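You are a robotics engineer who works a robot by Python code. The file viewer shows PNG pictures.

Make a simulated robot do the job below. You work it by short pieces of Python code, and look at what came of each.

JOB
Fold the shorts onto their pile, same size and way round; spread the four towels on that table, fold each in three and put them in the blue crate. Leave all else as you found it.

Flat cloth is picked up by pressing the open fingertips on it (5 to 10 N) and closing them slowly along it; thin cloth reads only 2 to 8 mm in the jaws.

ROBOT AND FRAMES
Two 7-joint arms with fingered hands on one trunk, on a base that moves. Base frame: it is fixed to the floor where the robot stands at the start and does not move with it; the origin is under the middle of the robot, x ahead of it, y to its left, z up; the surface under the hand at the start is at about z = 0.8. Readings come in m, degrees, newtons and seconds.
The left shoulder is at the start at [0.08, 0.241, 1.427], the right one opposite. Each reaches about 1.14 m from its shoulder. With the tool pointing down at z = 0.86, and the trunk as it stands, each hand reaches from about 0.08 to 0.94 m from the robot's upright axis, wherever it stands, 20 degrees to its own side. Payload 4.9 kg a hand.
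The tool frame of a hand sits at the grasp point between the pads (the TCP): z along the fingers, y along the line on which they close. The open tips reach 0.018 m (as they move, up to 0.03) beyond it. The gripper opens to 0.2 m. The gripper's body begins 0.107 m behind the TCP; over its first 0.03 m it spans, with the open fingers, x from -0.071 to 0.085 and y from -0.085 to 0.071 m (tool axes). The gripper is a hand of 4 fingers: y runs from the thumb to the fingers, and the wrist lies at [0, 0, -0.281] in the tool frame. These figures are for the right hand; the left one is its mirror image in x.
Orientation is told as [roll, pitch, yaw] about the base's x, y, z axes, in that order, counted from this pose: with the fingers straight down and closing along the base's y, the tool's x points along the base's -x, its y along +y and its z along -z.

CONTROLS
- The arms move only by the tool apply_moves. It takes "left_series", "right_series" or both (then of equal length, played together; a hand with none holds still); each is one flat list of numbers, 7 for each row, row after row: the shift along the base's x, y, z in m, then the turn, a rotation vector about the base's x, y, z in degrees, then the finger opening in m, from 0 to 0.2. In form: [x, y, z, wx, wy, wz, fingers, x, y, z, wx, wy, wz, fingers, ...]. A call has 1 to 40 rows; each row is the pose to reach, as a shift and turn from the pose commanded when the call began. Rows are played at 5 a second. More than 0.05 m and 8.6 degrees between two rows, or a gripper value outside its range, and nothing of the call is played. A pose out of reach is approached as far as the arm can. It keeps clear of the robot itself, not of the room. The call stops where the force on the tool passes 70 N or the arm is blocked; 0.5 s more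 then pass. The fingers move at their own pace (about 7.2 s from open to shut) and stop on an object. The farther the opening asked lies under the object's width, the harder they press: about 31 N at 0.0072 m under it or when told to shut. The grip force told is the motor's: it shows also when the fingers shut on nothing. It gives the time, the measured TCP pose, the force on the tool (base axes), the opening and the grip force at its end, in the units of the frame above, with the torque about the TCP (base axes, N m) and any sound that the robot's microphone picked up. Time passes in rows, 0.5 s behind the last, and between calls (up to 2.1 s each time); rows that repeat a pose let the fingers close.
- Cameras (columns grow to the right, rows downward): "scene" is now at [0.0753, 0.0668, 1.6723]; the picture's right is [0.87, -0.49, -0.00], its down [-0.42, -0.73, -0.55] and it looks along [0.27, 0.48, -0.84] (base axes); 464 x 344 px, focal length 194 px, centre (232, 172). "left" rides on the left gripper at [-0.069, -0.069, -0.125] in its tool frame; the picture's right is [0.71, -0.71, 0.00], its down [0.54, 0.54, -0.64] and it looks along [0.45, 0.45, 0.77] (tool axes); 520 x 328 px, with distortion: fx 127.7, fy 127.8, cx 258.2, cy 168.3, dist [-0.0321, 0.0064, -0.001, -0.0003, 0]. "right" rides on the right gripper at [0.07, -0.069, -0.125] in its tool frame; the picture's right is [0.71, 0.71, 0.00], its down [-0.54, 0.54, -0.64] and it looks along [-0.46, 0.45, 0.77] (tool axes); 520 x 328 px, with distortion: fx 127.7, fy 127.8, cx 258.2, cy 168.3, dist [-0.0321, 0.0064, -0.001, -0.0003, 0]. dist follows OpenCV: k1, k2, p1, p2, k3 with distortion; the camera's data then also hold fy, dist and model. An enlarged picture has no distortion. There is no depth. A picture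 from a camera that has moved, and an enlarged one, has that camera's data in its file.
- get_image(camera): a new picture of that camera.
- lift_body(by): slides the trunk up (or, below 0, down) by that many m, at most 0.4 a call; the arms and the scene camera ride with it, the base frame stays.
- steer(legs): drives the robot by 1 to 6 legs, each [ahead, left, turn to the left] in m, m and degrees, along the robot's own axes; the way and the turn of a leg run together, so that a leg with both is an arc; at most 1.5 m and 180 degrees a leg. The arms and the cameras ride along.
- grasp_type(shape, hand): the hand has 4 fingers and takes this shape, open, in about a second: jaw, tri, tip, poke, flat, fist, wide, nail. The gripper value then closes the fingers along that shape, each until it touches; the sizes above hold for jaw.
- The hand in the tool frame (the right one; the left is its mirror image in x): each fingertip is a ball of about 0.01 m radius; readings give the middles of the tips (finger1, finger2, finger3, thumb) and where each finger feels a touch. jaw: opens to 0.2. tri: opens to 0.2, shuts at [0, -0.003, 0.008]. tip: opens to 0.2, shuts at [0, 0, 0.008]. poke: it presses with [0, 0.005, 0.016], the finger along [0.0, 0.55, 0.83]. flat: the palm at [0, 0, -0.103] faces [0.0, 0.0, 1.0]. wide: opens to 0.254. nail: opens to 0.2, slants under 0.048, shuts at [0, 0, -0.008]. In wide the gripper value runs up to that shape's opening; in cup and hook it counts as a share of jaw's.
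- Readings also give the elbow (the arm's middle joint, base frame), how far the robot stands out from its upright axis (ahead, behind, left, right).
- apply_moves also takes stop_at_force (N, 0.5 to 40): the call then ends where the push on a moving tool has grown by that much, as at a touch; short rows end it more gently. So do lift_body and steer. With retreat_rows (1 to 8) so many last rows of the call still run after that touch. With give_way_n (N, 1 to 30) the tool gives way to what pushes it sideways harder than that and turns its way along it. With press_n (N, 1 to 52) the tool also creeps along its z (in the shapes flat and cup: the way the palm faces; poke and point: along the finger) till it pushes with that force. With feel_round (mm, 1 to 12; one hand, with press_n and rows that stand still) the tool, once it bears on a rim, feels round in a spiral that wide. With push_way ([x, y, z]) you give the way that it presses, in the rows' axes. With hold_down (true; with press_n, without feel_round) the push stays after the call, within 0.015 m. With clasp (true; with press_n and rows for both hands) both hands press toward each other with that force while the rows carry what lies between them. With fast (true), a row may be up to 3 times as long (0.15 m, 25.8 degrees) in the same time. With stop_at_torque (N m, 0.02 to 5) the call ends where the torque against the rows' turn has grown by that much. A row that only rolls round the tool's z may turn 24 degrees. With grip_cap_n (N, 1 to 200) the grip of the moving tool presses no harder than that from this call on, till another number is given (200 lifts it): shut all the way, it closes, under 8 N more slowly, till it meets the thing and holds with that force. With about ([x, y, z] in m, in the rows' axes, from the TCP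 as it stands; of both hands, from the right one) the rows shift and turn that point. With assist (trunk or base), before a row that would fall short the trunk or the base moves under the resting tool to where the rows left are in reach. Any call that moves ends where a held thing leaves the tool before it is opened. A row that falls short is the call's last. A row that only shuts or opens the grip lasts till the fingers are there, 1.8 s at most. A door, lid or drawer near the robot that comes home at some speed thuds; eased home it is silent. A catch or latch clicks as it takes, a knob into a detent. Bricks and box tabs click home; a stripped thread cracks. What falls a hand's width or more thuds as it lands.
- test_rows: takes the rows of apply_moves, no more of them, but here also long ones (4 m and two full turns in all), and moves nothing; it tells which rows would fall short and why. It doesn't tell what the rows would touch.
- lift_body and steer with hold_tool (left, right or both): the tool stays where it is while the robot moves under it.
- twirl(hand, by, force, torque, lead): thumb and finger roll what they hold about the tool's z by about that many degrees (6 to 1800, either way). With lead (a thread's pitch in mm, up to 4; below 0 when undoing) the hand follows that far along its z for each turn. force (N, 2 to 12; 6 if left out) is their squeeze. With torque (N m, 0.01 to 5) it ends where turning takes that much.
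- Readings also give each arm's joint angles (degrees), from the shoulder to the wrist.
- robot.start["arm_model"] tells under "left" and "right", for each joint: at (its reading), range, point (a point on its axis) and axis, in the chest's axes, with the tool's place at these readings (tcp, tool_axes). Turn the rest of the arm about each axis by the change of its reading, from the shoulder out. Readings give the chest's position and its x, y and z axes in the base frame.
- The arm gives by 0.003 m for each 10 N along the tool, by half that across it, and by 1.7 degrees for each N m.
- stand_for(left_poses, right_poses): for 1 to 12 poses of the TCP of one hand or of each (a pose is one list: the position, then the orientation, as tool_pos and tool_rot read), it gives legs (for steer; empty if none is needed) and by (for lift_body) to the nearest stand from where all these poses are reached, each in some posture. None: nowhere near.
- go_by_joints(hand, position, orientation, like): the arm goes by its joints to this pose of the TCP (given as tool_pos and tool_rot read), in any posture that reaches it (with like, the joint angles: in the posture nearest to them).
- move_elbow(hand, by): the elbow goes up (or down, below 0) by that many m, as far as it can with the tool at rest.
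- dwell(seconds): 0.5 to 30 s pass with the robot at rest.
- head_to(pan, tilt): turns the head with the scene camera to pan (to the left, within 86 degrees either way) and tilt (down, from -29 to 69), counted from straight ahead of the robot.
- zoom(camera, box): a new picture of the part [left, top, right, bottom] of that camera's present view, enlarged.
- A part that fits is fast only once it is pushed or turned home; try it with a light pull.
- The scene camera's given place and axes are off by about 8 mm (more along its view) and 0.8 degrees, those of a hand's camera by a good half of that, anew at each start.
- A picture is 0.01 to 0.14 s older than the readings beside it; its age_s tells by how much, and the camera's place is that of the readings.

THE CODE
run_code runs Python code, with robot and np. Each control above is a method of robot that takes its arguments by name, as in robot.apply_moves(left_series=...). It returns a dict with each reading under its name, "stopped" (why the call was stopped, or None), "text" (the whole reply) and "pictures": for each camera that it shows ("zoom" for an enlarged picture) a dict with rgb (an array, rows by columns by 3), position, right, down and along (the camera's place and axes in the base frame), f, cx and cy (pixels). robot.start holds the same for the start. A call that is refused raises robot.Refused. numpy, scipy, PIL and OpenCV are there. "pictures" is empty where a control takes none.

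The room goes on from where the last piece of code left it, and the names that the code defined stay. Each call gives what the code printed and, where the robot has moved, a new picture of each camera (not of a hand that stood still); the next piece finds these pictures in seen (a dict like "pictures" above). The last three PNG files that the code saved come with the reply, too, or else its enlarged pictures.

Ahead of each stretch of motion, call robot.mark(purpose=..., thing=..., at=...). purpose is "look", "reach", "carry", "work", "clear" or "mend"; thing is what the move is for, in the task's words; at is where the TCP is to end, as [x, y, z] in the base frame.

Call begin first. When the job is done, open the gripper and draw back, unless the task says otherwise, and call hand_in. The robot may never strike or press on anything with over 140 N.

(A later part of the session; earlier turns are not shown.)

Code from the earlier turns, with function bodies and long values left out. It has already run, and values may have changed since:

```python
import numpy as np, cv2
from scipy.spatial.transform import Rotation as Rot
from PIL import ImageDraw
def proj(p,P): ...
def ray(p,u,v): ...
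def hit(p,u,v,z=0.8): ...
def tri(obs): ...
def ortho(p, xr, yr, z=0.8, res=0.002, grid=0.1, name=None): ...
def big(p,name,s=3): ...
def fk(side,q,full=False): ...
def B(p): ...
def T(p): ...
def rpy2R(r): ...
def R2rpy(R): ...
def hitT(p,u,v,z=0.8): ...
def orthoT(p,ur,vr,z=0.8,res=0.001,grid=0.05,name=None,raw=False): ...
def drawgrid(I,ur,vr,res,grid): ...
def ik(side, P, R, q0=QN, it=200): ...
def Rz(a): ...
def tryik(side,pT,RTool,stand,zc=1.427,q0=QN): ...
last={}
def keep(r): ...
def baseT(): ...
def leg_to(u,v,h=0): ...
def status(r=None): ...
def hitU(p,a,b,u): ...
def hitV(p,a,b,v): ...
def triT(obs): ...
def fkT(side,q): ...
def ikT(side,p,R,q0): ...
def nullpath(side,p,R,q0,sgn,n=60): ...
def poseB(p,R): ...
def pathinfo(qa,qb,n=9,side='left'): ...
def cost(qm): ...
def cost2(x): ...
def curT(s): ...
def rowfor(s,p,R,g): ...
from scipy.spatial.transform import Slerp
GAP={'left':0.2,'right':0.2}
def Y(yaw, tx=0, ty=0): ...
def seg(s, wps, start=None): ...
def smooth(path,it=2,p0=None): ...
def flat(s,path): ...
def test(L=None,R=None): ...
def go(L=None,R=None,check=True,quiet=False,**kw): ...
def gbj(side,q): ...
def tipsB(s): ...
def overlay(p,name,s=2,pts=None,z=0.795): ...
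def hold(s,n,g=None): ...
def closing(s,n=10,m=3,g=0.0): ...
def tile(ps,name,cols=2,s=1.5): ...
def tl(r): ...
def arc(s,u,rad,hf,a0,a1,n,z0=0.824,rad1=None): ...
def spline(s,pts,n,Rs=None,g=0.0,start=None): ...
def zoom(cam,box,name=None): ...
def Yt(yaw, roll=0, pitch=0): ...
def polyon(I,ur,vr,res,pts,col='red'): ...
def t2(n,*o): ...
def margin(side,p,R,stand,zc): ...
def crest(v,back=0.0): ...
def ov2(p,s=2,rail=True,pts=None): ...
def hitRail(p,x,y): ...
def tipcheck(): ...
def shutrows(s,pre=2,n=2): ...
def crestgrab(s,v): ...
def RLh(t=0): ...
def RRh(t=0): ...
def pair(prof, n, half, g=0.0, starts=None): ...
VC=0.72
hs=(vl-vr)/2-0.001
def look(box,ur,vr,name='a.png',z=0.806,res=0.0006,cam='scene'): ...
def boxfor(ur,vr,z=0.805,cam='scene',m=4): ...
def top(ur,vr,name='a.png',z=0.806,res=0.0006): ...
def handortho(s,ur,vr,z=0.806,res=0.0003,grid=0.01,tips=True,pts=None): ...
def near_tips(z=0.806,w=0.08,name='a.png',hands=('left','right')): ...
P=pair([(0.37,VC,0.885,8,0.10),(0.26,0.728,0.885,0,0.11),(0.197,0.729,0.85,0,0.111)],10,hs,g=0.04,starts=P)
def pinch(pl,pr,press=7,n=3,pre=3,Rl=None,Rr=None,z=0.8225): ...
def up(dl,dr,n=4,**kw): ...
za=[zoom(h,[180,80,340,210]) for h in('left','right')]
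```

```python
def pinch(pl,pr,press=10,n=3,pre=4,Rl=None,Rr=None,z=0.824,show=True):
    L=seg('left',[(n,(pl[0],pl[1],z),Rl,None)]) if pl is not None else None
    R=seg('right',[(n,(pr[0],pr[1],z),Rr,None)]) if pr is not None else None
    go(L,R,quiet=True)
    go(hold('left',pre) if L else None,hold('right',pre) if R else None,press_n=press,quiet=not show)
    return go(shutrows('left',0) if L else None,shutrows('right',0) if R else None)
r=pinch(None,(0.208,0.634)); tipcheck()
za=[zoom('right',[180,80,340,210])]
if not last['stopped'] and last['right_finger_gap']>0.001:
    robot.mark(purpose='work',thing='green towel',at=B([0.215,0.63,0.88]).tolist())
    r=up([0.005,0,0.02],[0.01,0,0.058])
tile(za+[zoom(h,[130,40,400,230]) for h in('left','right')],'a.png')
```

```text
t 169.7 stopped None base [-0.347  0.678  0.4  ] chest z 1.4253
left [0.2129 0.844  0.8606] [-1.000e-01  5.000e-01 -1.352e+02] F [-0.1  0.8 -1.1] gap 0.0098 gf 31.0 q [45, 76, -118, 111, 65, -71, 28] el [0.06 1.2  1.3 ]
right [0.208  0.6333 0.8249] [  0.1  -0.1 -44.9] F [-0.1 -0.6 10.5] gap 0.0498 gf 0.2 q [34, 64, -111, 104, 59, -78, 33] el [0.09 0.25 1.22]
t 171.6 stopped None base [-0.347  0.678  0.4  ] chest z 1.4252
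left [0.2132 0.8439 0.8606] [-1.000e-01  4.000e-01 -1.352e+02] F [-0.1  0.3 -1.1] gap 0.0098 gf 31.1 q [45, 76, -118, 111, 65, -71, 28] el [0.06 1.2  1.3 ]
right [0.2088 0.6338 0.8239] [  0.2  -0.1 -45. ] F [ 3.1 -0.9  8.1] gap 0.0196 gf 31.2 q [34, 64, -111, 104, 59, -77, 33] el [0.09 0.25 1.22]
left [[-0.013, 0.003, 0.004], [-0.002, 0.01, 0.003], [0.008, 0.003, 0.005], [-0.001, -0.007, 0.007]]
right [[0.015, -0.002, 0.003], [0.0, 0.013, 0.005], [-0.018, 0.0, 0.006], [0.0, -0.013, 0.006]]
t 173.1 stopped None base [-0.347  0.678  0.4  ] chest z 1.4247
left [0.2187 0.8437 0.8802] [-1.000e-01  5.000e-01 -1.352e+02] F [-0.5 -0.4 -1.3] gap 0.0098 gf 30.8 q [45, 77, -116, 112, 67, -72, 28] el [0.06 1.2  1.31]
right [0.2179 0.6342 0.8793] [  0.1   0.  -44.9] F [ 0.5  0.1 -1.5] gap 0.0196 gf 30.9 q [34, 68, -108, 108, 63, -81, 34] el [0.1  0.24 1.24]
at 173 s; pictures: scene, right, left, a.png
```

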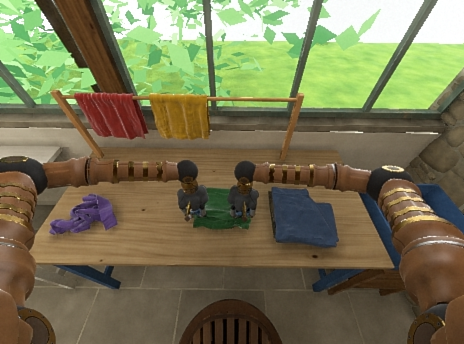

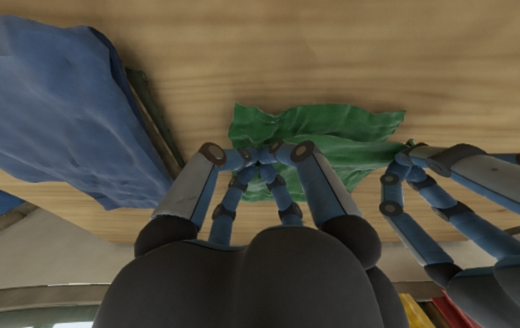

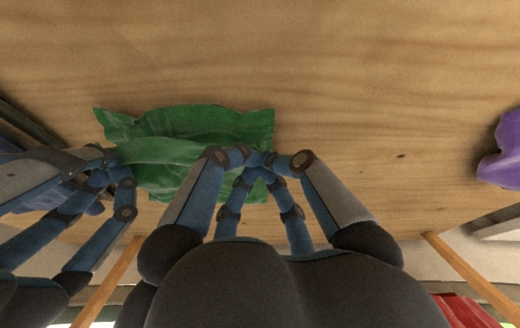

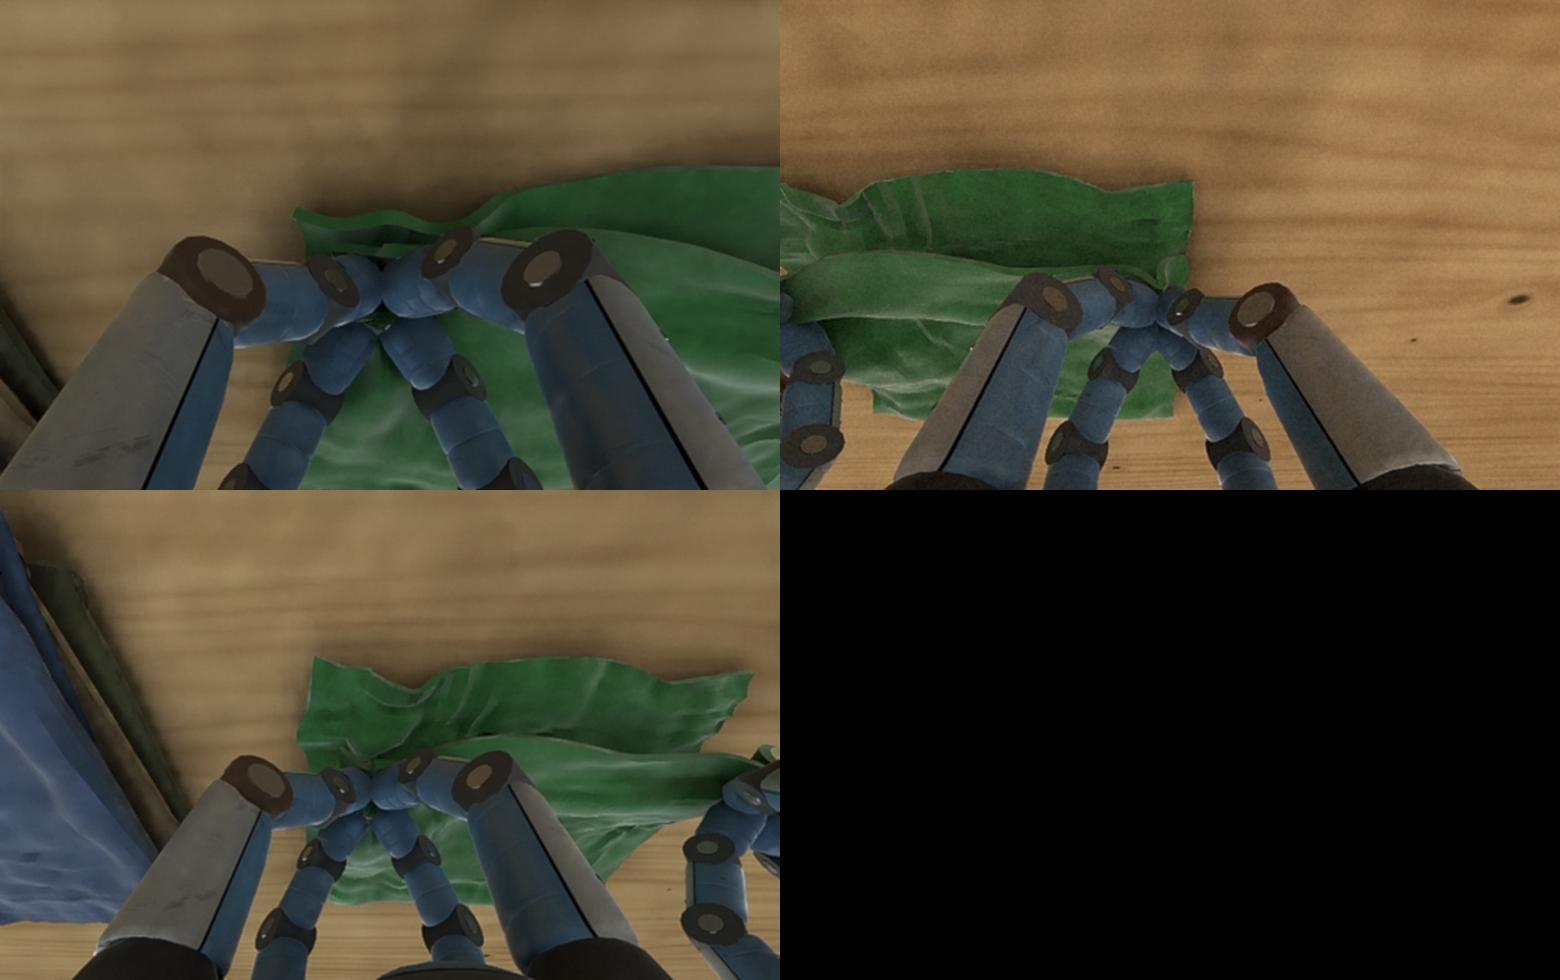

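```python
hs=(curT('left')[0][1]-curT('right')[0][1])/2; print(hs)
VC=0.735
P=pair([(0.26,VC,0.96,-4),(0.32,VC,1.06,-12)],8,hs+0.001)
robot.mark(purpose='work',thing='green towel',at=B([0.52,VC-hs,1.33]).tolist())
r=go(*P)
tile([zoom(h,[130,20,400,220]) for h in('left','right')]+[zoom('scene',[160,130,300,250])],'a.png')
```

```text
0.10479209041918891
t 175.9 stopped None base [-0.347  0.678  0.4  ] chest z 1.4245
left [0.3196 0.841  1.0605] [   8.6    8.4 -134.5] F [-1.4  0.5 -0.7] gap 0.0101 gf 31.1 q [45, 89, -101, 115, 73, -76, 27] el [0.08 1.21 1.41]
right [0.3205 0.6278 1.0601] [  8.3  -8.3 -45.6] F [ 3.   2.5 -0.2] gap 0.0199 gf 30.8 q [34, 80, -94, 110, 68, -87, 33] el [0.13 0.23 1.35]
at 176 s; pictures: scene, right, left, a.png
```

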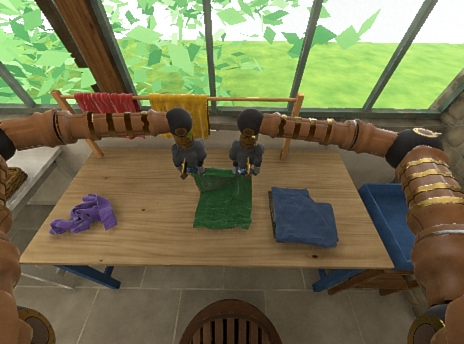

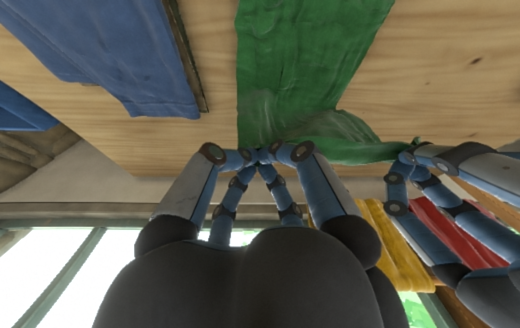

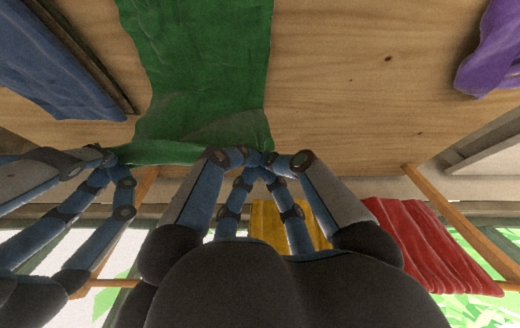

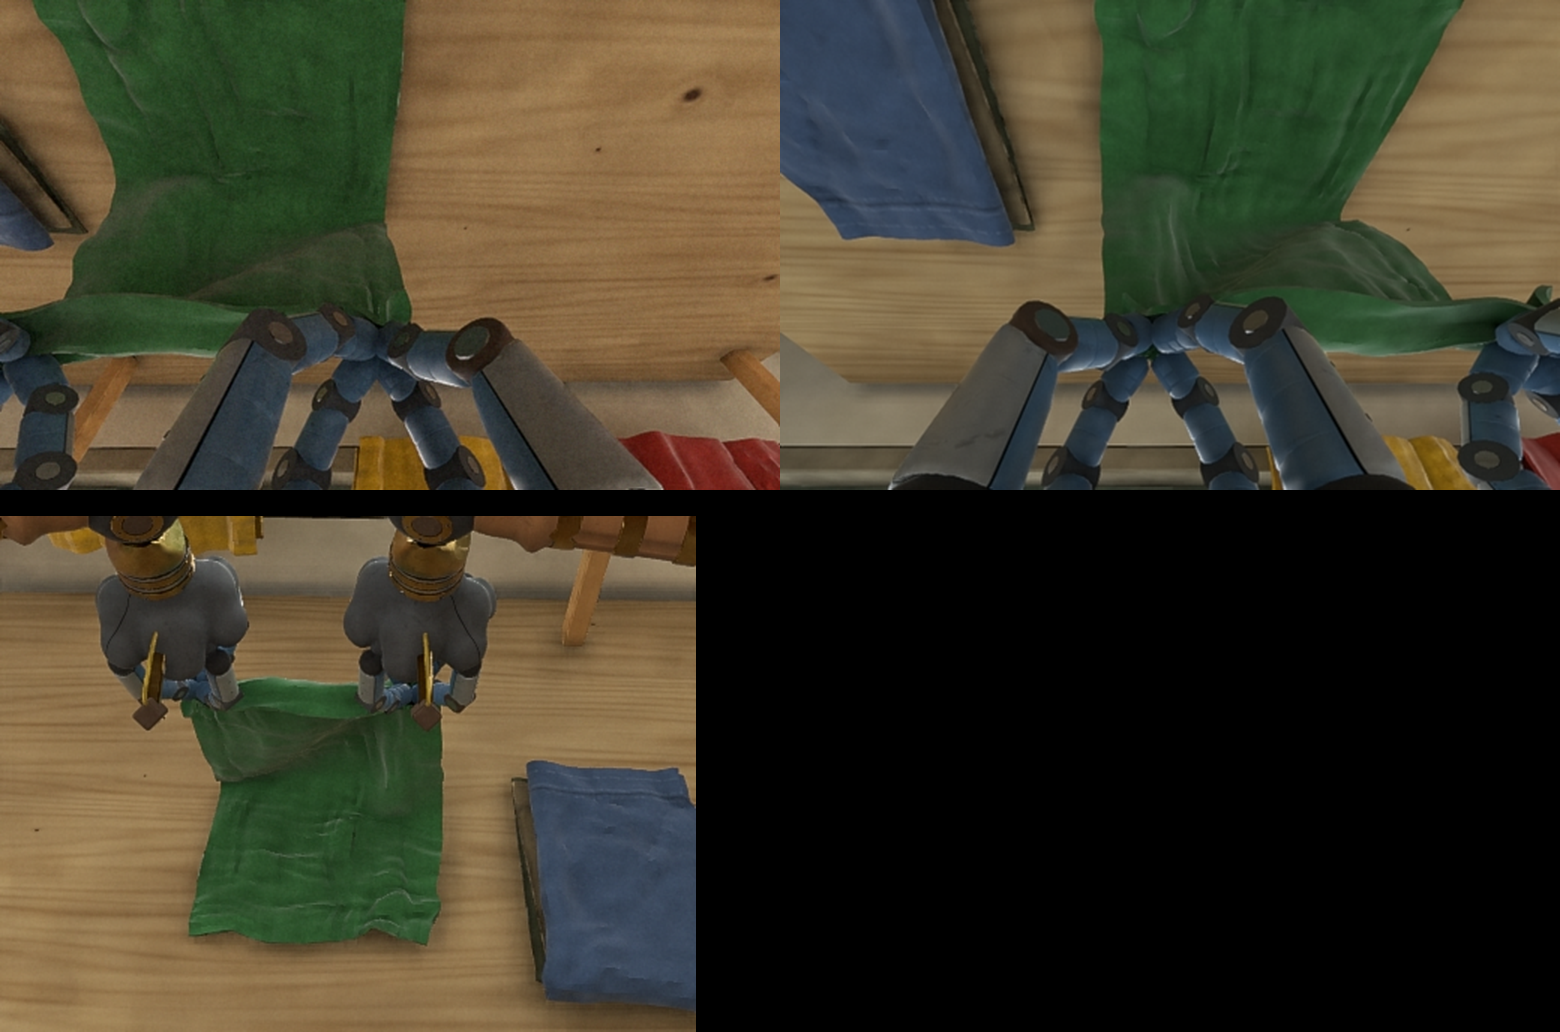

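```python
P=pair([(0.42,VC,1.21,-26),(0.55,VC,1.315,-38)],11,hs+0.001)
P=(P[0]+[P[0][-1]]*3,P[1]+[P[1][-1]]*3)
P=pair([(0.525,VC,1.25,-34),(0.375,VC,1.10,-22),(0.225,VC,0.955,-12),(0.115,VC,0.86,-4),(0.068,VC,0.827,0)],26,hs+0.001,starts=P)
robot.mark(purpose='work',thing='green towel',at=B(P[1][-1][0]).tolist())
r=go(*P)
Z1=top((-0.02,0.62),(0.5,0.98),res=0.0007)
tile([zoom(h,[130,60,400,240]) for h in('left','right')],'b.png')
```

```text
t 185.4 stopped None base [-0.347  0.678  0.4  ] chest z 1.426
left [0.068  0.8407 0.827 ] [   0.3    0.  -134.8] F [ 0.8 -0.3  3.2] gap 0.0098 gf 30.6 q [51, 71, -129, 126, 49, -73, 43] el [0.01 1.23 1.25]
right [0.0678 0.6298 0.8269] [  0.   -0.2 -45.4] F [1.2 2.  2.1] gap 0.0202 gf 31.3 q [40, 61, -121, 122, 49, -82, 49] el [0.05 0.22 1.19]
at 185 s; pictures: scene, right, left, a.png, b.png
```

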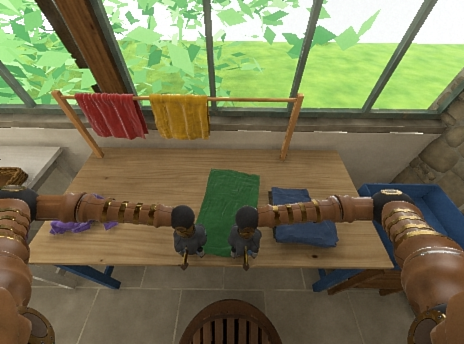

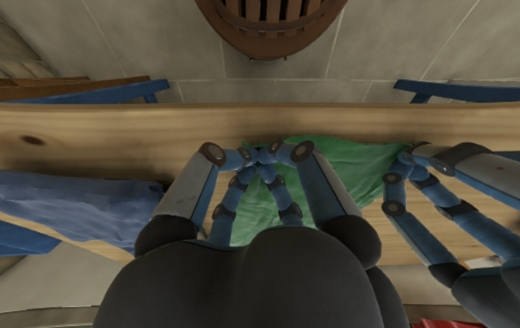

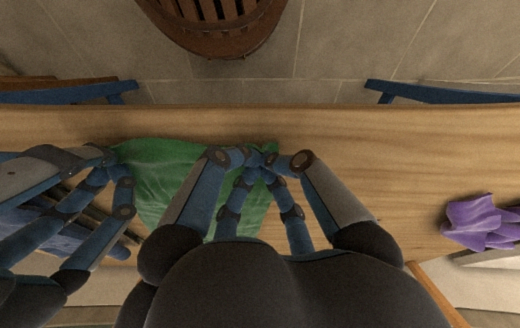

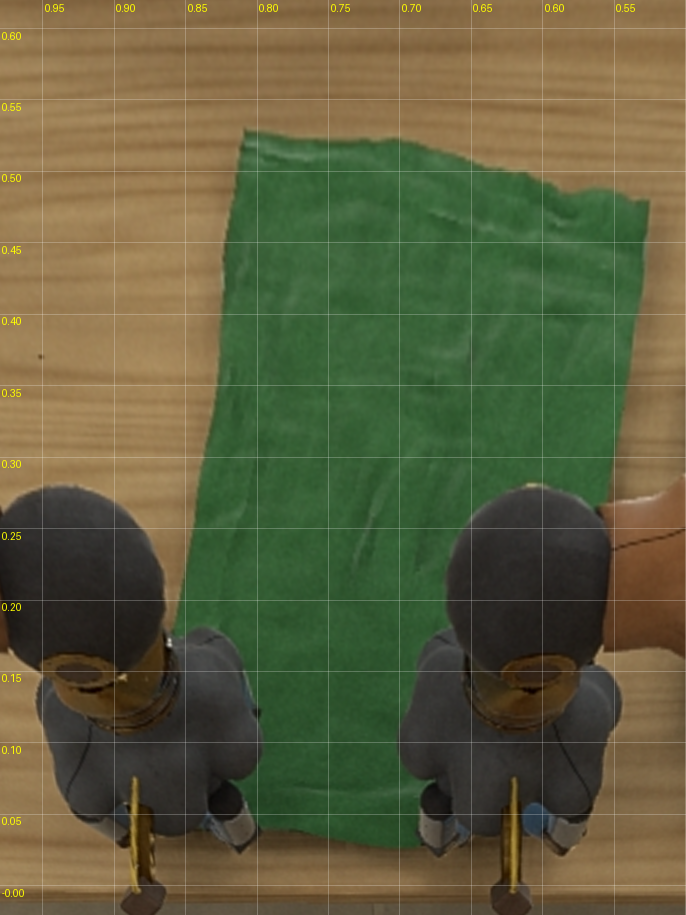

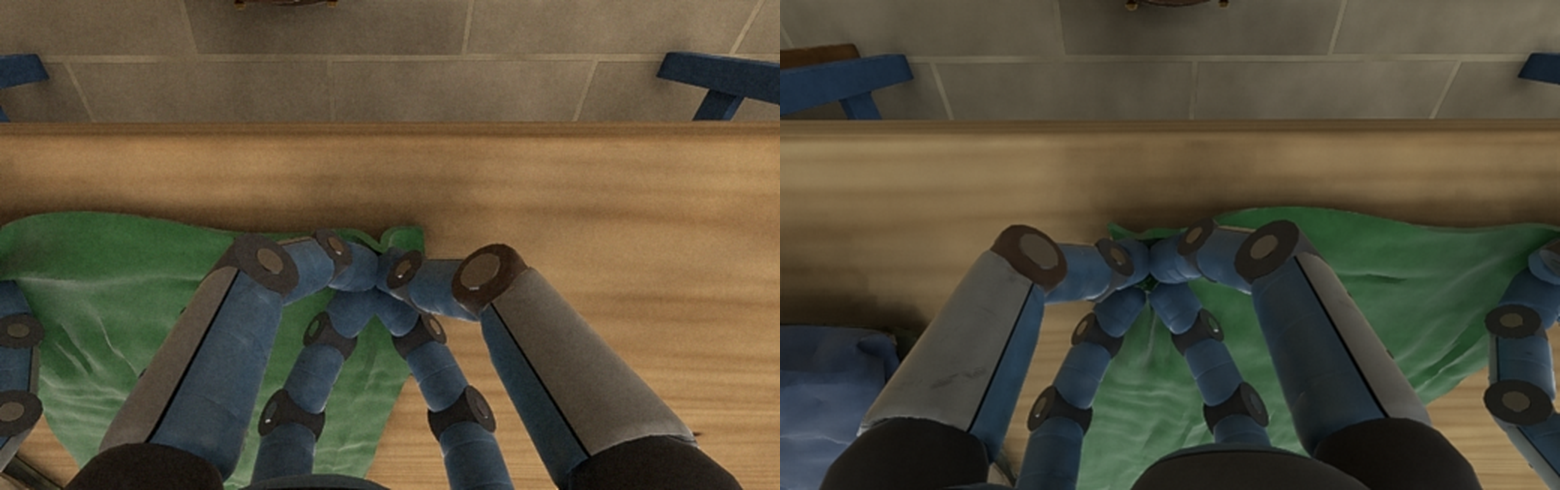

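```python
robot.mark(purpose='clear',thing='green towel',at=B([0.075,0.63,0.87]).tolist())
pl,pr=curT('left')[0],curT('right')[0]
Lp=seg('left',[(1,(pl[0],pl[1],0.8245),None,0.05),(1,None,None,0.05)]); Rp=seg('right',[(1,(pr[0],pr[1],0.8245),None,0.055),(1,None,None,0.055)])
r=go(Lp,Rp,quiet=True)
def HL(psi,t=0): return Rz(psi)@Y(-135,0,t)
def HR(psi,t=0): return Rz(psi)@Y(-45,0,t)
robot.mark(purpose='reach',thing='green towel',at=B([0.47,0.56,0.823]).tolist())
Lp=spline('left',[(0.08,0.845,0.875),(0.30,0.82,0.90),(0.515,0.785,0.85)],16,Rs=[HL(0),HL(-4),HL(-8)],g=0.045)
Rp=spline('right',[(0.08,0.625,0.875),(0.28,0.59,0.90),(0.47,0.56,0.85)],16,Rs=[HR(0),HR(-4),HR(-8)],g=0.045)
r=go(Lp,Rp)
Z1=top((-0.02,0.62),(0.48,0.96),res=0.0007,name='b.png'); near_tips(z=0.805)
```

```text
Traceback (most recent call last):
  File "code69", line 11, in <module>
    r=go(Lp,Rp)
  File "code19", line 41, in go
    r=robot.apply_moves(**a); keep(r)
Refused: row 9 steps farther than a row can; nothing moved
at 187 s; pictures: scene, right, left
```

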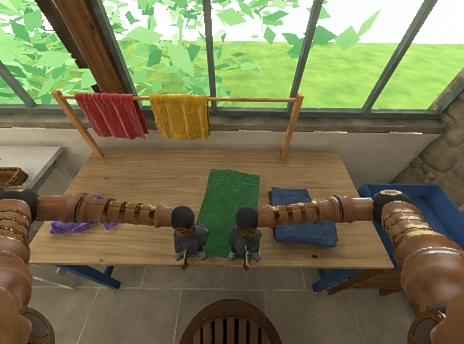

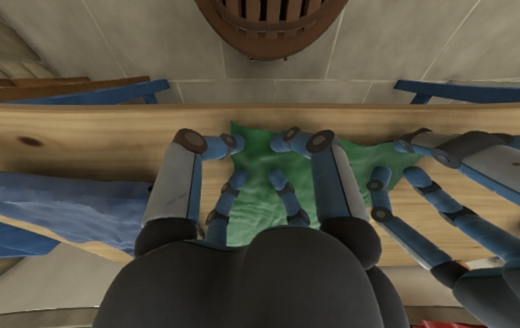

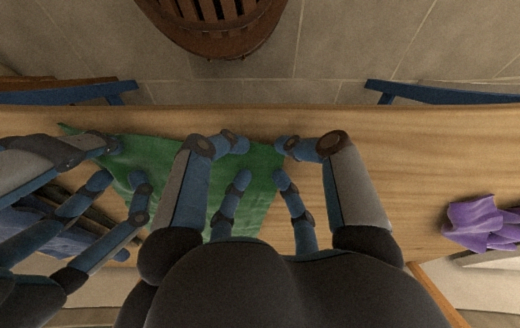

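```python
from scipy.interpolate import PchipInterpolator
def flow(wl=None,wr=None,speed=0.18,gl=None,gr=None,starts=None,nmin=2):
    # wl/wr: lists of (pos,R); shared timing, eased at both ends
    W={}; 
    for s,w,k in(('left',wl,0),('right',wr,1)):
        if w: W[s]=[curT(s) if starts is None else starts[k][-1][:2]]+[(np.array(p,float),R) for p,R in w]
    m=len(next(iter(W.values()))); d=np.full(m-1,0.15)
    for s,w in W.items():
        for i in range(m-1):
            ang=np.degrees(Rot.from_matrix(w[i+1][1]@w[i][1].T).magnitude())
            d[i]=max(d[i],np.linalg.norm(w[i+1][0]-w[i][0])/speed,ang/28)
    t=np.r_[0,np.cumsum(d)]; n=max(nmin,int(np.ceil(t[-1]*5))+1)
    while True:
        v=np.minimum(1,np.minimum(np.arange(1,n+1),np.arange(n,0,-1))/2.2); ts=np.cumsum(v)/v.sum()*t[-1]; ts[-1]=t[-1]; ts=np.minimum(ts,t[-1])
        out={}; ok=True
        for s,w in W.items():
            f=PchipInterpolator(t,np.array([x[0] for x in w])); sl=Slerp(t,Rot.from_matrix(np.array([x[1] for x in w])))
            g={'left':gl,'right':gr}[s]; g=(GAP[s] if starts is None else starts[0 if s=='left' else 1][-1][2]) if g is None else g
            path=[(f(x),sl(x).as_matrix(),g) for x in ts]; full=[w[0]]+path
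            for a,b in zip(full[:-1],full[1:]):
                if np.linalg.norm(b[0]-a[0])>0.048 or np.degrees(Rot.from_matrix(b[1]@a[1].T).magnitude())>8.3: ok=False
            out[s]=path
        if ok: break
        n+=1
    L,R=out.get('left'),out.get('right')
    if starts is not None: L=starts[0]+L if L else None; R=starts[1]+R if R else None
    return L,R
def wait(P,n): return tuple(x+[x[-1]]*n if x else None for x in P)
P=flow([((0.08,0.845,0.875),HL(0)),((0.30,0.82,0.90),HL(-4)),((0.515,0.785,0.85),HL(-8))],[((0.08,0.625,0.875),HR(0)),((0.28,0.59,0.90),HR(-4)),((0.47,0.56,0.85),HR(-8))],gl=0.045,gr=0.045)
r=go(*P)
Z1=top((-0.02,0.62),(0.48,0.96),res=0.0007,name='b.png'); near_tips(z=0.805)
```

```text
t 191.5 stopped None base [-0.347  0.678  0.4  ] chest z 1.4252
left [0.5152 0.7845 0.85  ] [  -0.4    0.2 -143.2] F [-0.3  1.2 -0.2] gap 0.0451 gf 0.1 q [9, 72, -100, 38, 86, -70, -22] el [0.16 0.95 1.28]
right [0.47   0.5599 0.8498] [  0.2   0.1 -53. ] F [ 0.7 -0.5 -0.6] gap 0.0454 gf 0.1 q [21, 69, -96, 59, 74, -74, 4] el [0.14 0.33 1.26]
at 191 s; pictures: scene, right, left, b.png, a.png
```

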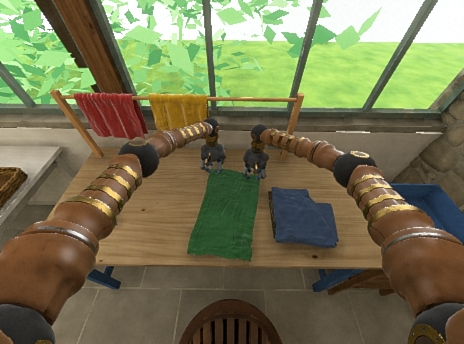

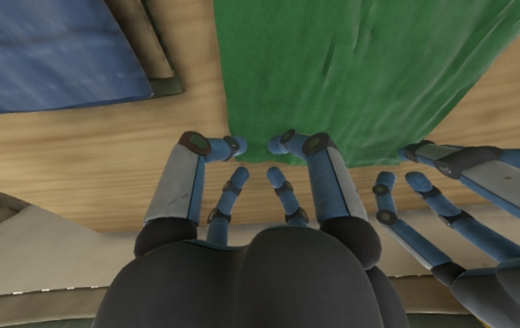

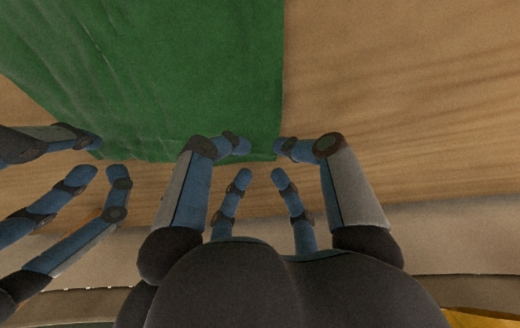

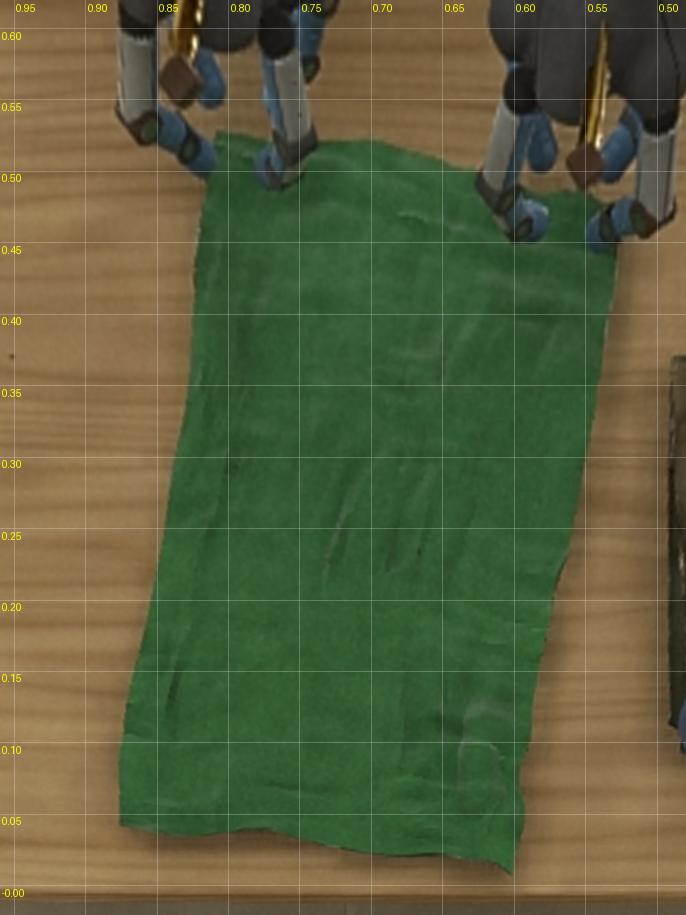

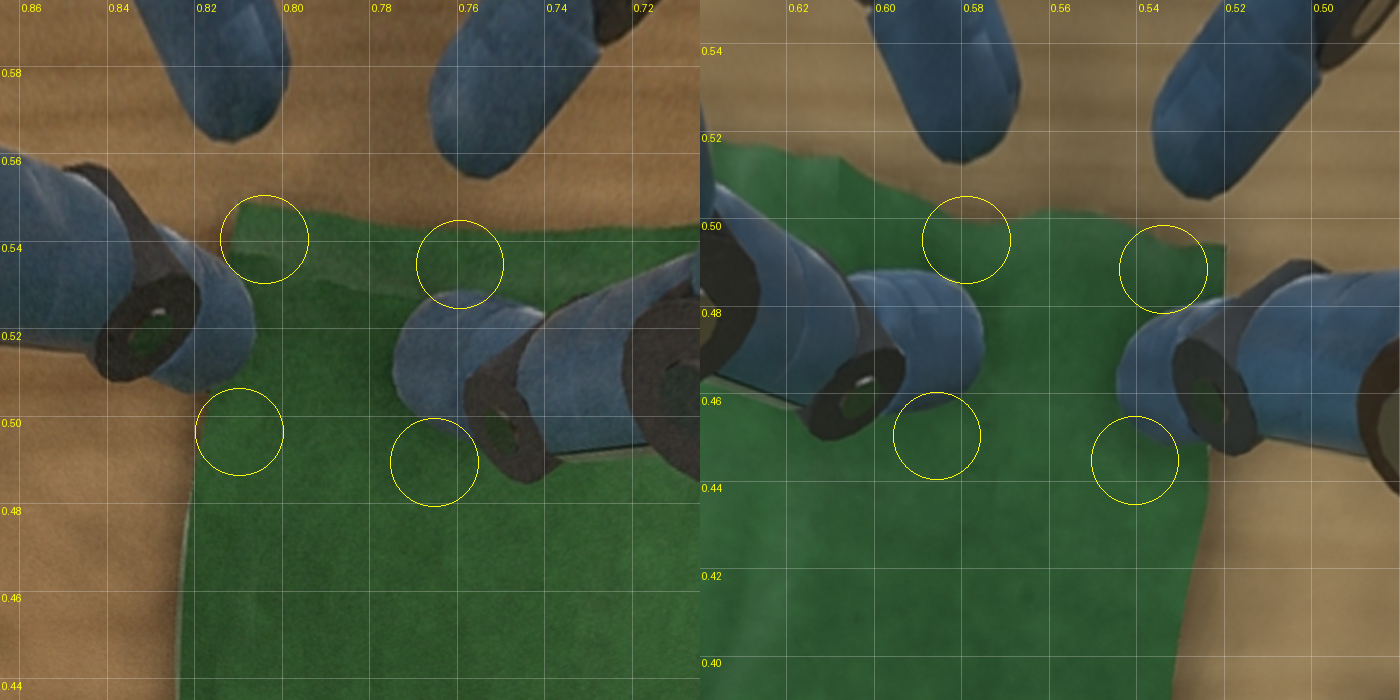

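```python
def frame(c,psi,h):
    n=np.array([-np.sin(np.radians(psi)),np.cos(np.radians(psi)),0]); c=np.array(c,float); return c+h*n,c-h*n
def both(prof,h,speed=0.15,starts=None,g=None):
    # prof rows: (u,v,z,psi,tilt[,h])
    wl=[];wr=[]
    for p in prof:
        a,b=frame(p[:3],p[3],p[5] if len(p)>5 else h); wl.append((a,HL(p[3],p[4]))); wr.append((b,HR(p[3],p[4])))
    return flow(wl,wr,speed,g,g,starts)
def mid():
    a,b=curT('left')[0],curT('right')[0]; d=a-b
    return (a+b)/2,np.degrees(np.arctan2(-d[0],d[1])),np.linalg.norm(d[:2])/2
def gaps_ok(): return (not last['stopped']) and min(last['left_finger_gap'],last['right_finger_gap'])>0.002
r=pinch((0.513,0.783),(0.466,0.556),z=0.823); tipcheck()
robot.mark(purpose='work',thing='green towel',at=B([0.183,0.60,0.85]).tolist())
def fliparc(c0,psi0,c1,psi1,hgt,tilt,z1):
    out=[]
    for a in(20,50,90,130,160,180):
        f=(1-np.cos(np.radians(a)))/2; c=np.array(c0[:2])*(1-f)+np.array(c1[:2])*f
        z=c0[2]*(1-f)+z1*f+hgt*np.sin(np.radians(a))
        out.append((c[0],c[1],z,psi0*(1-f)+psi1*f,tilt*min(1,a/165)))
    return out
if gaps_ok():
    c,psi,h=mid(); print(c,psi,h)
    r=go(*both(fliparc(c,psi,(0.200,0.715),-9,0.115,-55,0.852),h,speed=0.13))
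Z1=top((-0.02,0.5),(0.48,0.96),res=0.0007,name='b.png')
tile([zoom(h_,[130,60,400,240]) for h_ in('left','right')],'a.png')
```

```text
t 193.8 stopped None base [-0.347  0.678  0.4  ] chest z 1.4254
left [0.5137 0.7823 0.822 ] [-4.000e-01  1.000e-01 -1.432e+02] F [-0.9  1.9  9.5] gap 0.0459 gf 0.1 q [5, 69, -98, 30, 86, -68, -26] el [0.15 0.92 1.26]
right [0.4663 0.5558 0.8214] [  0.3   0.1 -53. ] F [ 1.  -0.5 11. ] gap 0.0451 gf 0.0 q [20, 66, -96, 56, 73, -72, 3] el [0.14 0.34 1.24]
t 196.3 stopped None base [-0.347  0.678  0.4  ] chest z 1.4251
left [0.5129 0.7808 0.8192] [-4.000e-01 -1.000e-01 -1.433e+02] F [-1.8 -2.3  3.9] gap 0.0204 gf 31.4 q [5, 69, -98, 30, 86, -68, -26] el [0.15 0.92 1.26]
right [0.4668 0.5567 0.8207] [  0.4   0.2 -53. ] F [ 1.5  1.8 10.6] gap 0.0134 gf 30.8 q [20, 66, -96, 56, 73, -72, 3] el [0.14 0.34 1.24]
left [[-0.017, 0.003, 0.005], [-0.001, 0.013, 0.0], [-0.004, 0.001, 0.002], [0.0, -0.012, 0.004]]
right [[0.018, 0.003, 0.006], [-0.002, 0.013, 0.003], [-0.011, 0.002, 0.007], [-0.001, -0.01, 0.006]]
[0.48984829 0.66873587 0.81995   ] -11.617709559683542 0.11436552146516889
STOPPED stopped in row 3 (left hand): the held thing left the tool; the commanded pose is now the measured one
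t 197.7 stopped stopped in row 3 (left hand): the held thing left the tool; the commanded pose is now the measured one base [-0.347  0.678  0.4  ] chest z 1.4242
left [0.4974 0.7854 0.8711] [   6.1    6.2 -145.6] F [-0.3  1.6  0.5] gap 0.0059 gf 0.0 q [21, 74, -104, 63, 76, -64, -8] el [0.15 1.04 1.3 ]
right [0.4514 0.5586 0.8684] [  5.7  -6.3 -56.5] F [ 0.9  0.5 -0.8] gap 0.0132 gf 30.9 q [28, 70, -100, 75, 64, -72, 20] el [0.13 0.28 1.26]
at 198 s; pictures: scene, right, left, b.png, a.png
```

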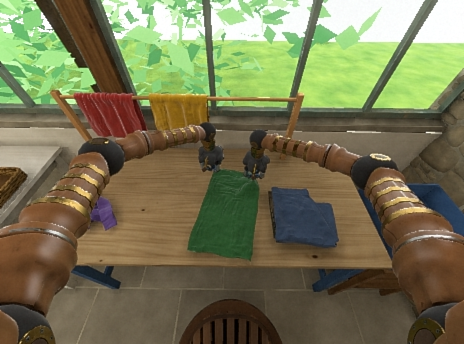

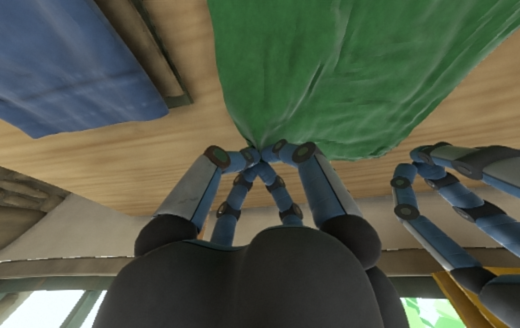

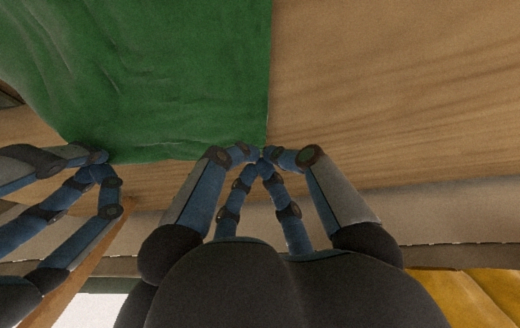

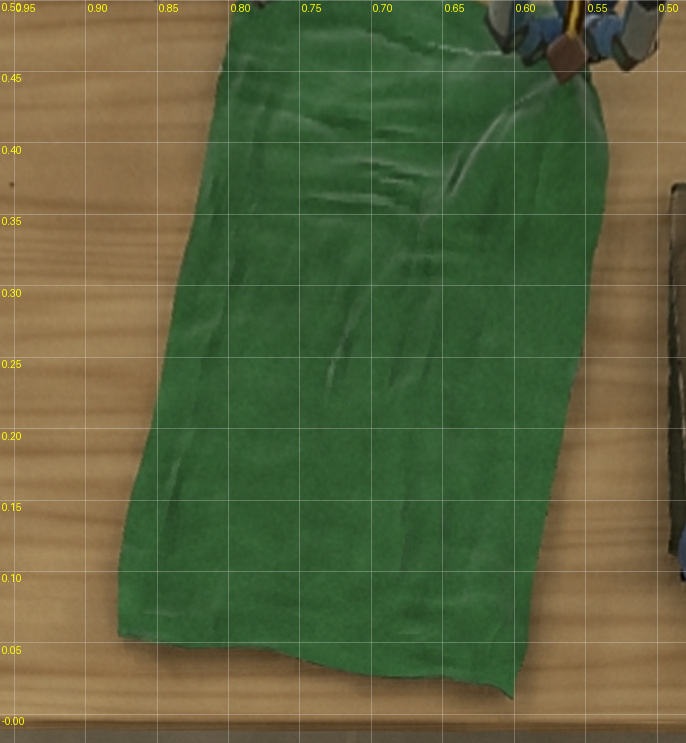

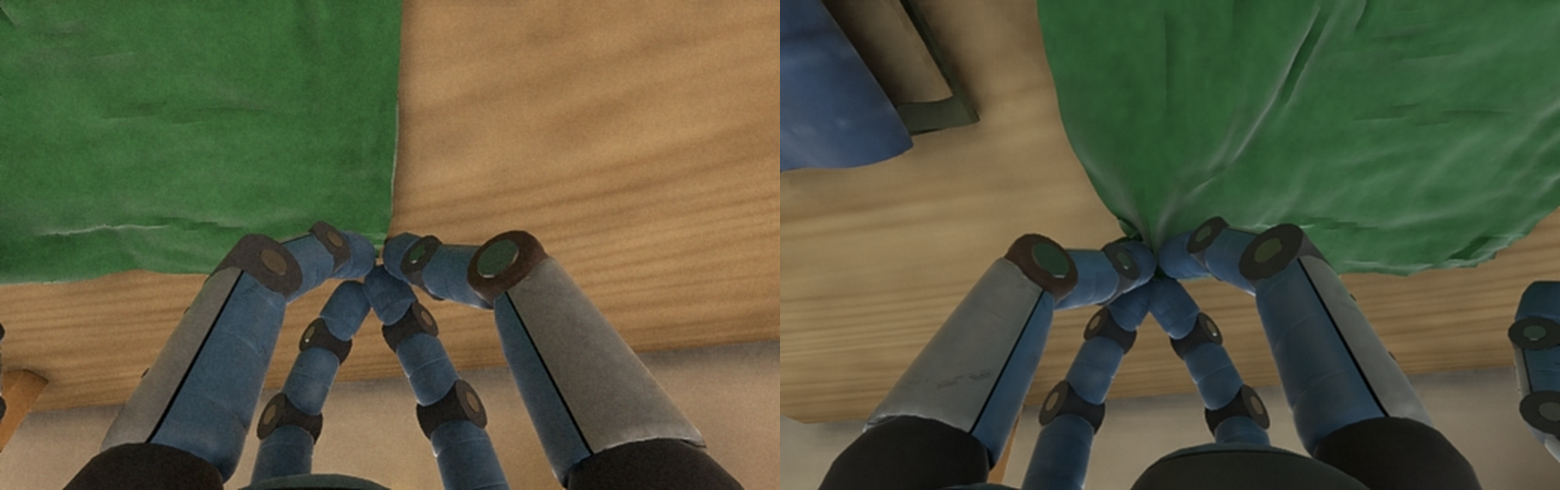

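```python
robot.mark(purpose='mend',thing='green towel',at=B([0.51,0.765,0.822]).tolist())
GAP['left']=0.055
r=go(*flow([((0.508,0.772,0.848),HL(-10))],None,speed=0.03,gl=0.055,nmin=8))
near_tips(z=0.805,hands=('left',))
```

```text
t 200.5 stopped None base [-0.347  0.678  0.4  ] chest z 1.4243
left [0.5083 0.7721 0.8484] [ 2.000e-01  1.000e-01 -1.453e+02] F [-0.7  1.2 -1.3] gap 0.0557 gf 0.0 q [10, 72, -99, 41, 84, -70, -22] el [0.16 0.95 1.28]
right [0.4506 0.5584 0.869 ] [  5.7  -6.3 -56.5] F [2.9 0.8 0.7] gap 0.0132 gf 31.0 q [28, 70, -100, 75, 64, -72, 20] el [0.13 0.28 1.26]
at 201 s; pictures: scene, left, a.png
```

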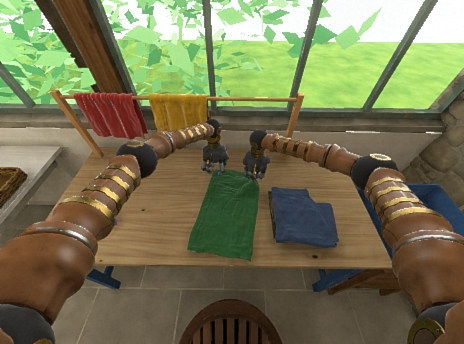

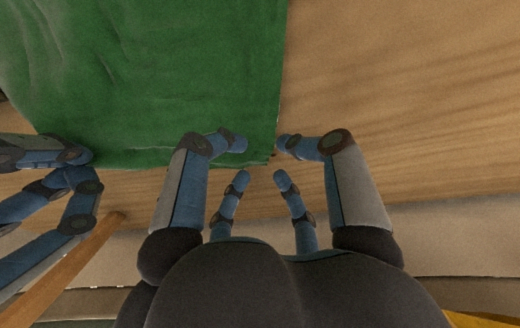

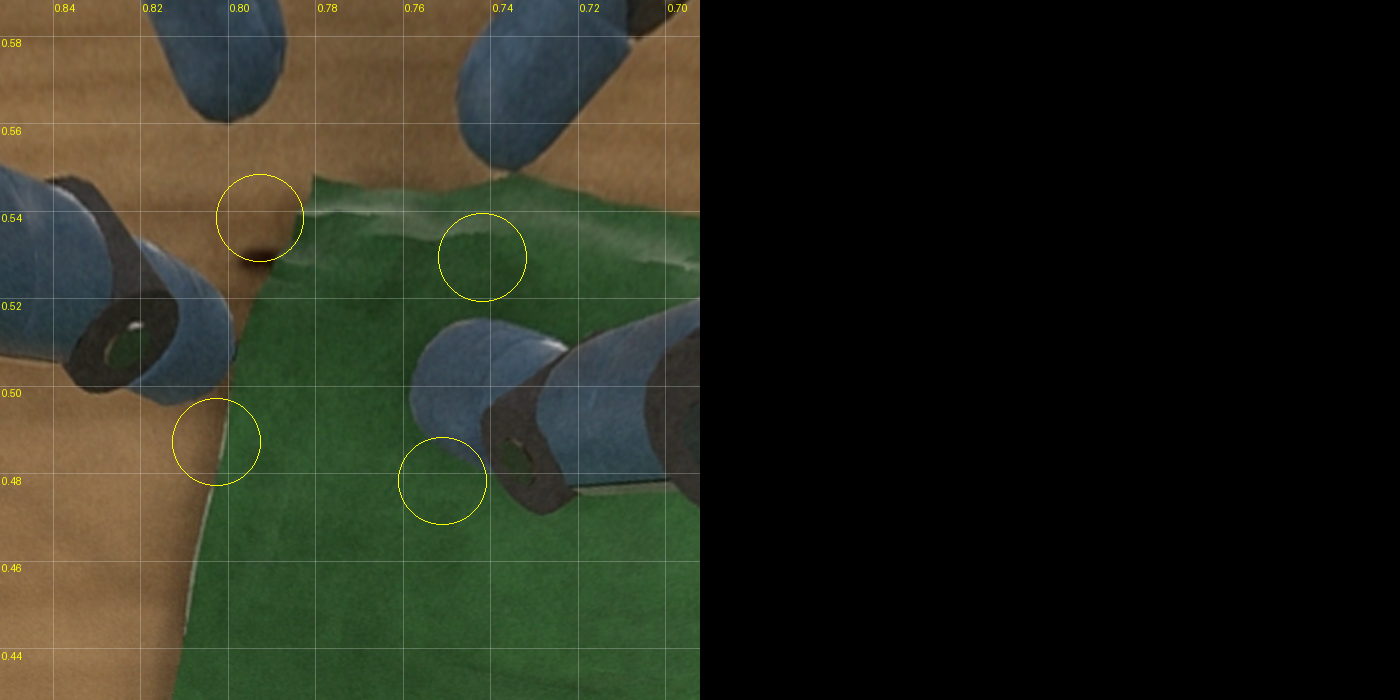

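```python
def pinch(pl,pr,press=10,n=3,pre=4,Rl=None,Rr=None,z=0.823,show=False,sink=0.002):
    L=seg('left',[(n,(pl[0],pl[1],z),Rl,None)]) if pl is not None else None
    R=seg('right',[(n,(pr[0],pr[1],z),Rr,None)]) if pr is not None else None
    go(L,R,quiet=True)
    go(hold('left',pre) if L else None,hold('right',pre) if R else None,press_n=press,quiet=not show)
    def cl(s):
        p,Rr_=curT(s); m=int(np.ceil(GAP[s]/0.0056))+1
        return [(p+np.array([0,0,-sink*min(1,(k+1)/(m-1))]),Rr_,0.0) for k in range(m)]+[(p+np.array([0,0,-sink]),Rr_,0.0)]
    return go(cl('left') if L else None,cl('right') if R else None)
r=pinch((0.503,0.752),None,show=True); tipcheck()
za=[zoom('left',[180,80,340,210])]
if gaps_ok():
    robot.mark(purpose='work',thing='green towel',at=B([0.49,0.76,0.87]).tolist())
    r=up([-0.012,0.006,0.05],None)
tile(za+[zoom('left',[130,40,400,230])],'a.png')
```

```text
t 202.9 stopped None base [-0.347  0.678  0.4  ] chest z 1.4244
left [0.5038 0.7521 0.8225] [-0.000e+00  1.000e-01 -1.452e+02] F [-2.7  1.6 11.7] gap 0.0535 gf 0.1 q [5, 69, -98, 35, 84, -68, -23] el [0.15 0.92 1.26]
right [0.4499 0.5582 0.8694] [  5.8  -6.3 -56.5] F [ 1.5  0.7 -0.5] gap 0.0132 gf 30.9 q [28, 70, -100, 75, 64, -72, 20] el [0.13 0.28 1.26]
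t 207.6 stopped None base [-0.347  0.678  0.4  ] chest z 1.4244
left [0.5046 0.7508 0.8216] [   0.3    0.2 -145.3] F [-2.3 -1.  13.7] gap 0.0109 gf 30.6 q [5, 69, -98, 35, 84, -68, -24] el [0.15 0.92 1.26]
right [0.4503 0.5585 0.8692] [  5.8  -6.3 -56.5] F [ 1.9  2.2 -0.7] gap 0.0132 gf 31.0 q [28, 70, -100, 75, 64, -72, 20] el [0.13 0.28 1.26]
left [[-0.018, 0.001, 0.006], [-0.001, 0.012, 0.007], [0.016, 0.002, 0.007], [0.0, -0.012, 0.007]]
right [[0.018, 0.003, 0.006], [-0.002, 0.012, 0.002], [-0.011, 0.002, 0.007], [-0.001, -0.01, 0.006]]
t 208.9 stopped None base [-0.347  0.678  0.4  ] chest z 1.4243
left [0.4907 0.7585 0.867 ] [   0.2    0.2 -145.2] F [-0.  -0.9  0. ] gap 0.0106 gf 31.4 q [13, 72, -98, 50, 81, -72, -16] el [0.15 0.98 1.28]
right [0.4507 0.5587 0.8691] [  5.7  -6.3 -56.5] F [1.2 1.2 0.1] gap 0.0132 gf 30.7 q [28, 70, -100, 75, 64, -72, 20] el [0.13 0.28 1.26]
at 209 s; pictures: scene, left, a.png
```

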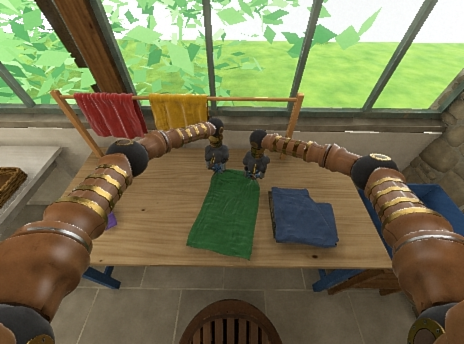

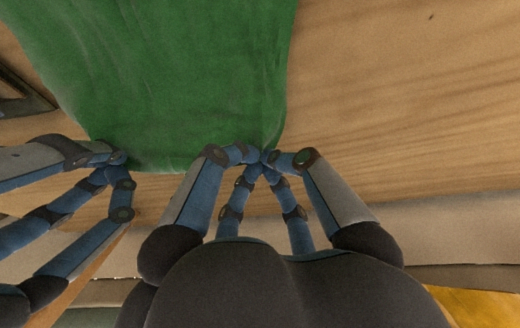

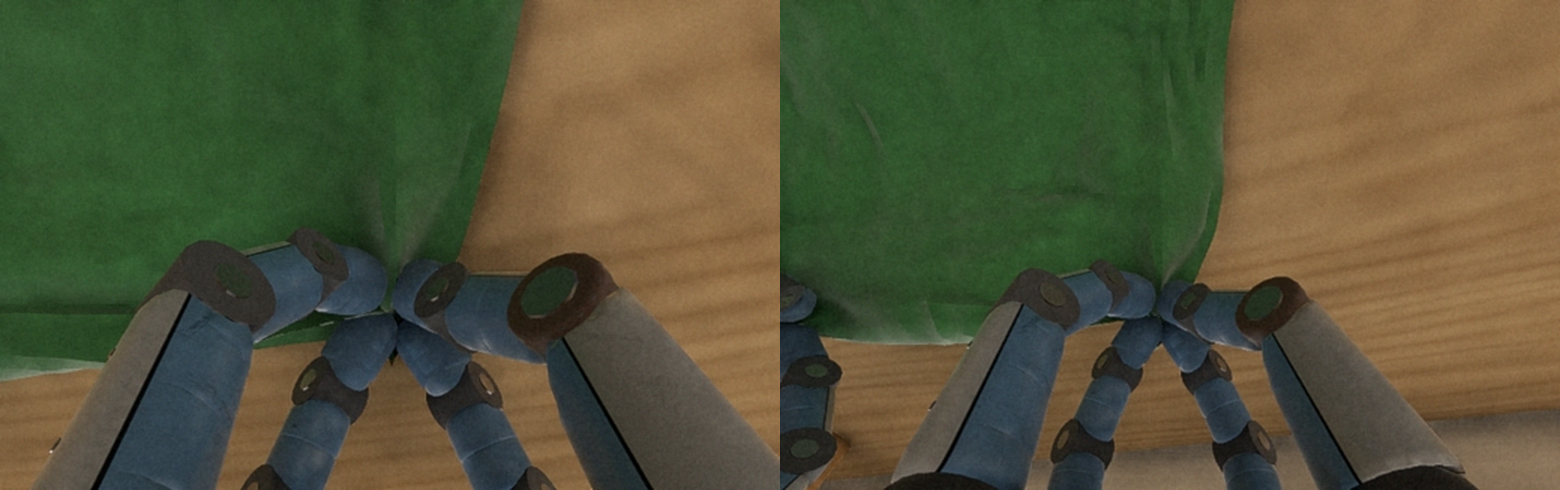

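```python
Z1=top((-0.02,0.55),(0.48,0.96),res=0.0007,name='b.png'); print(mid())
```

```text
(array([0.47069204, 0.65857624, 0.86805   ]), np.float64(-11.337677791974379), np.float64(0.10188627238249513))
at 209 s; pictures: b.png
```

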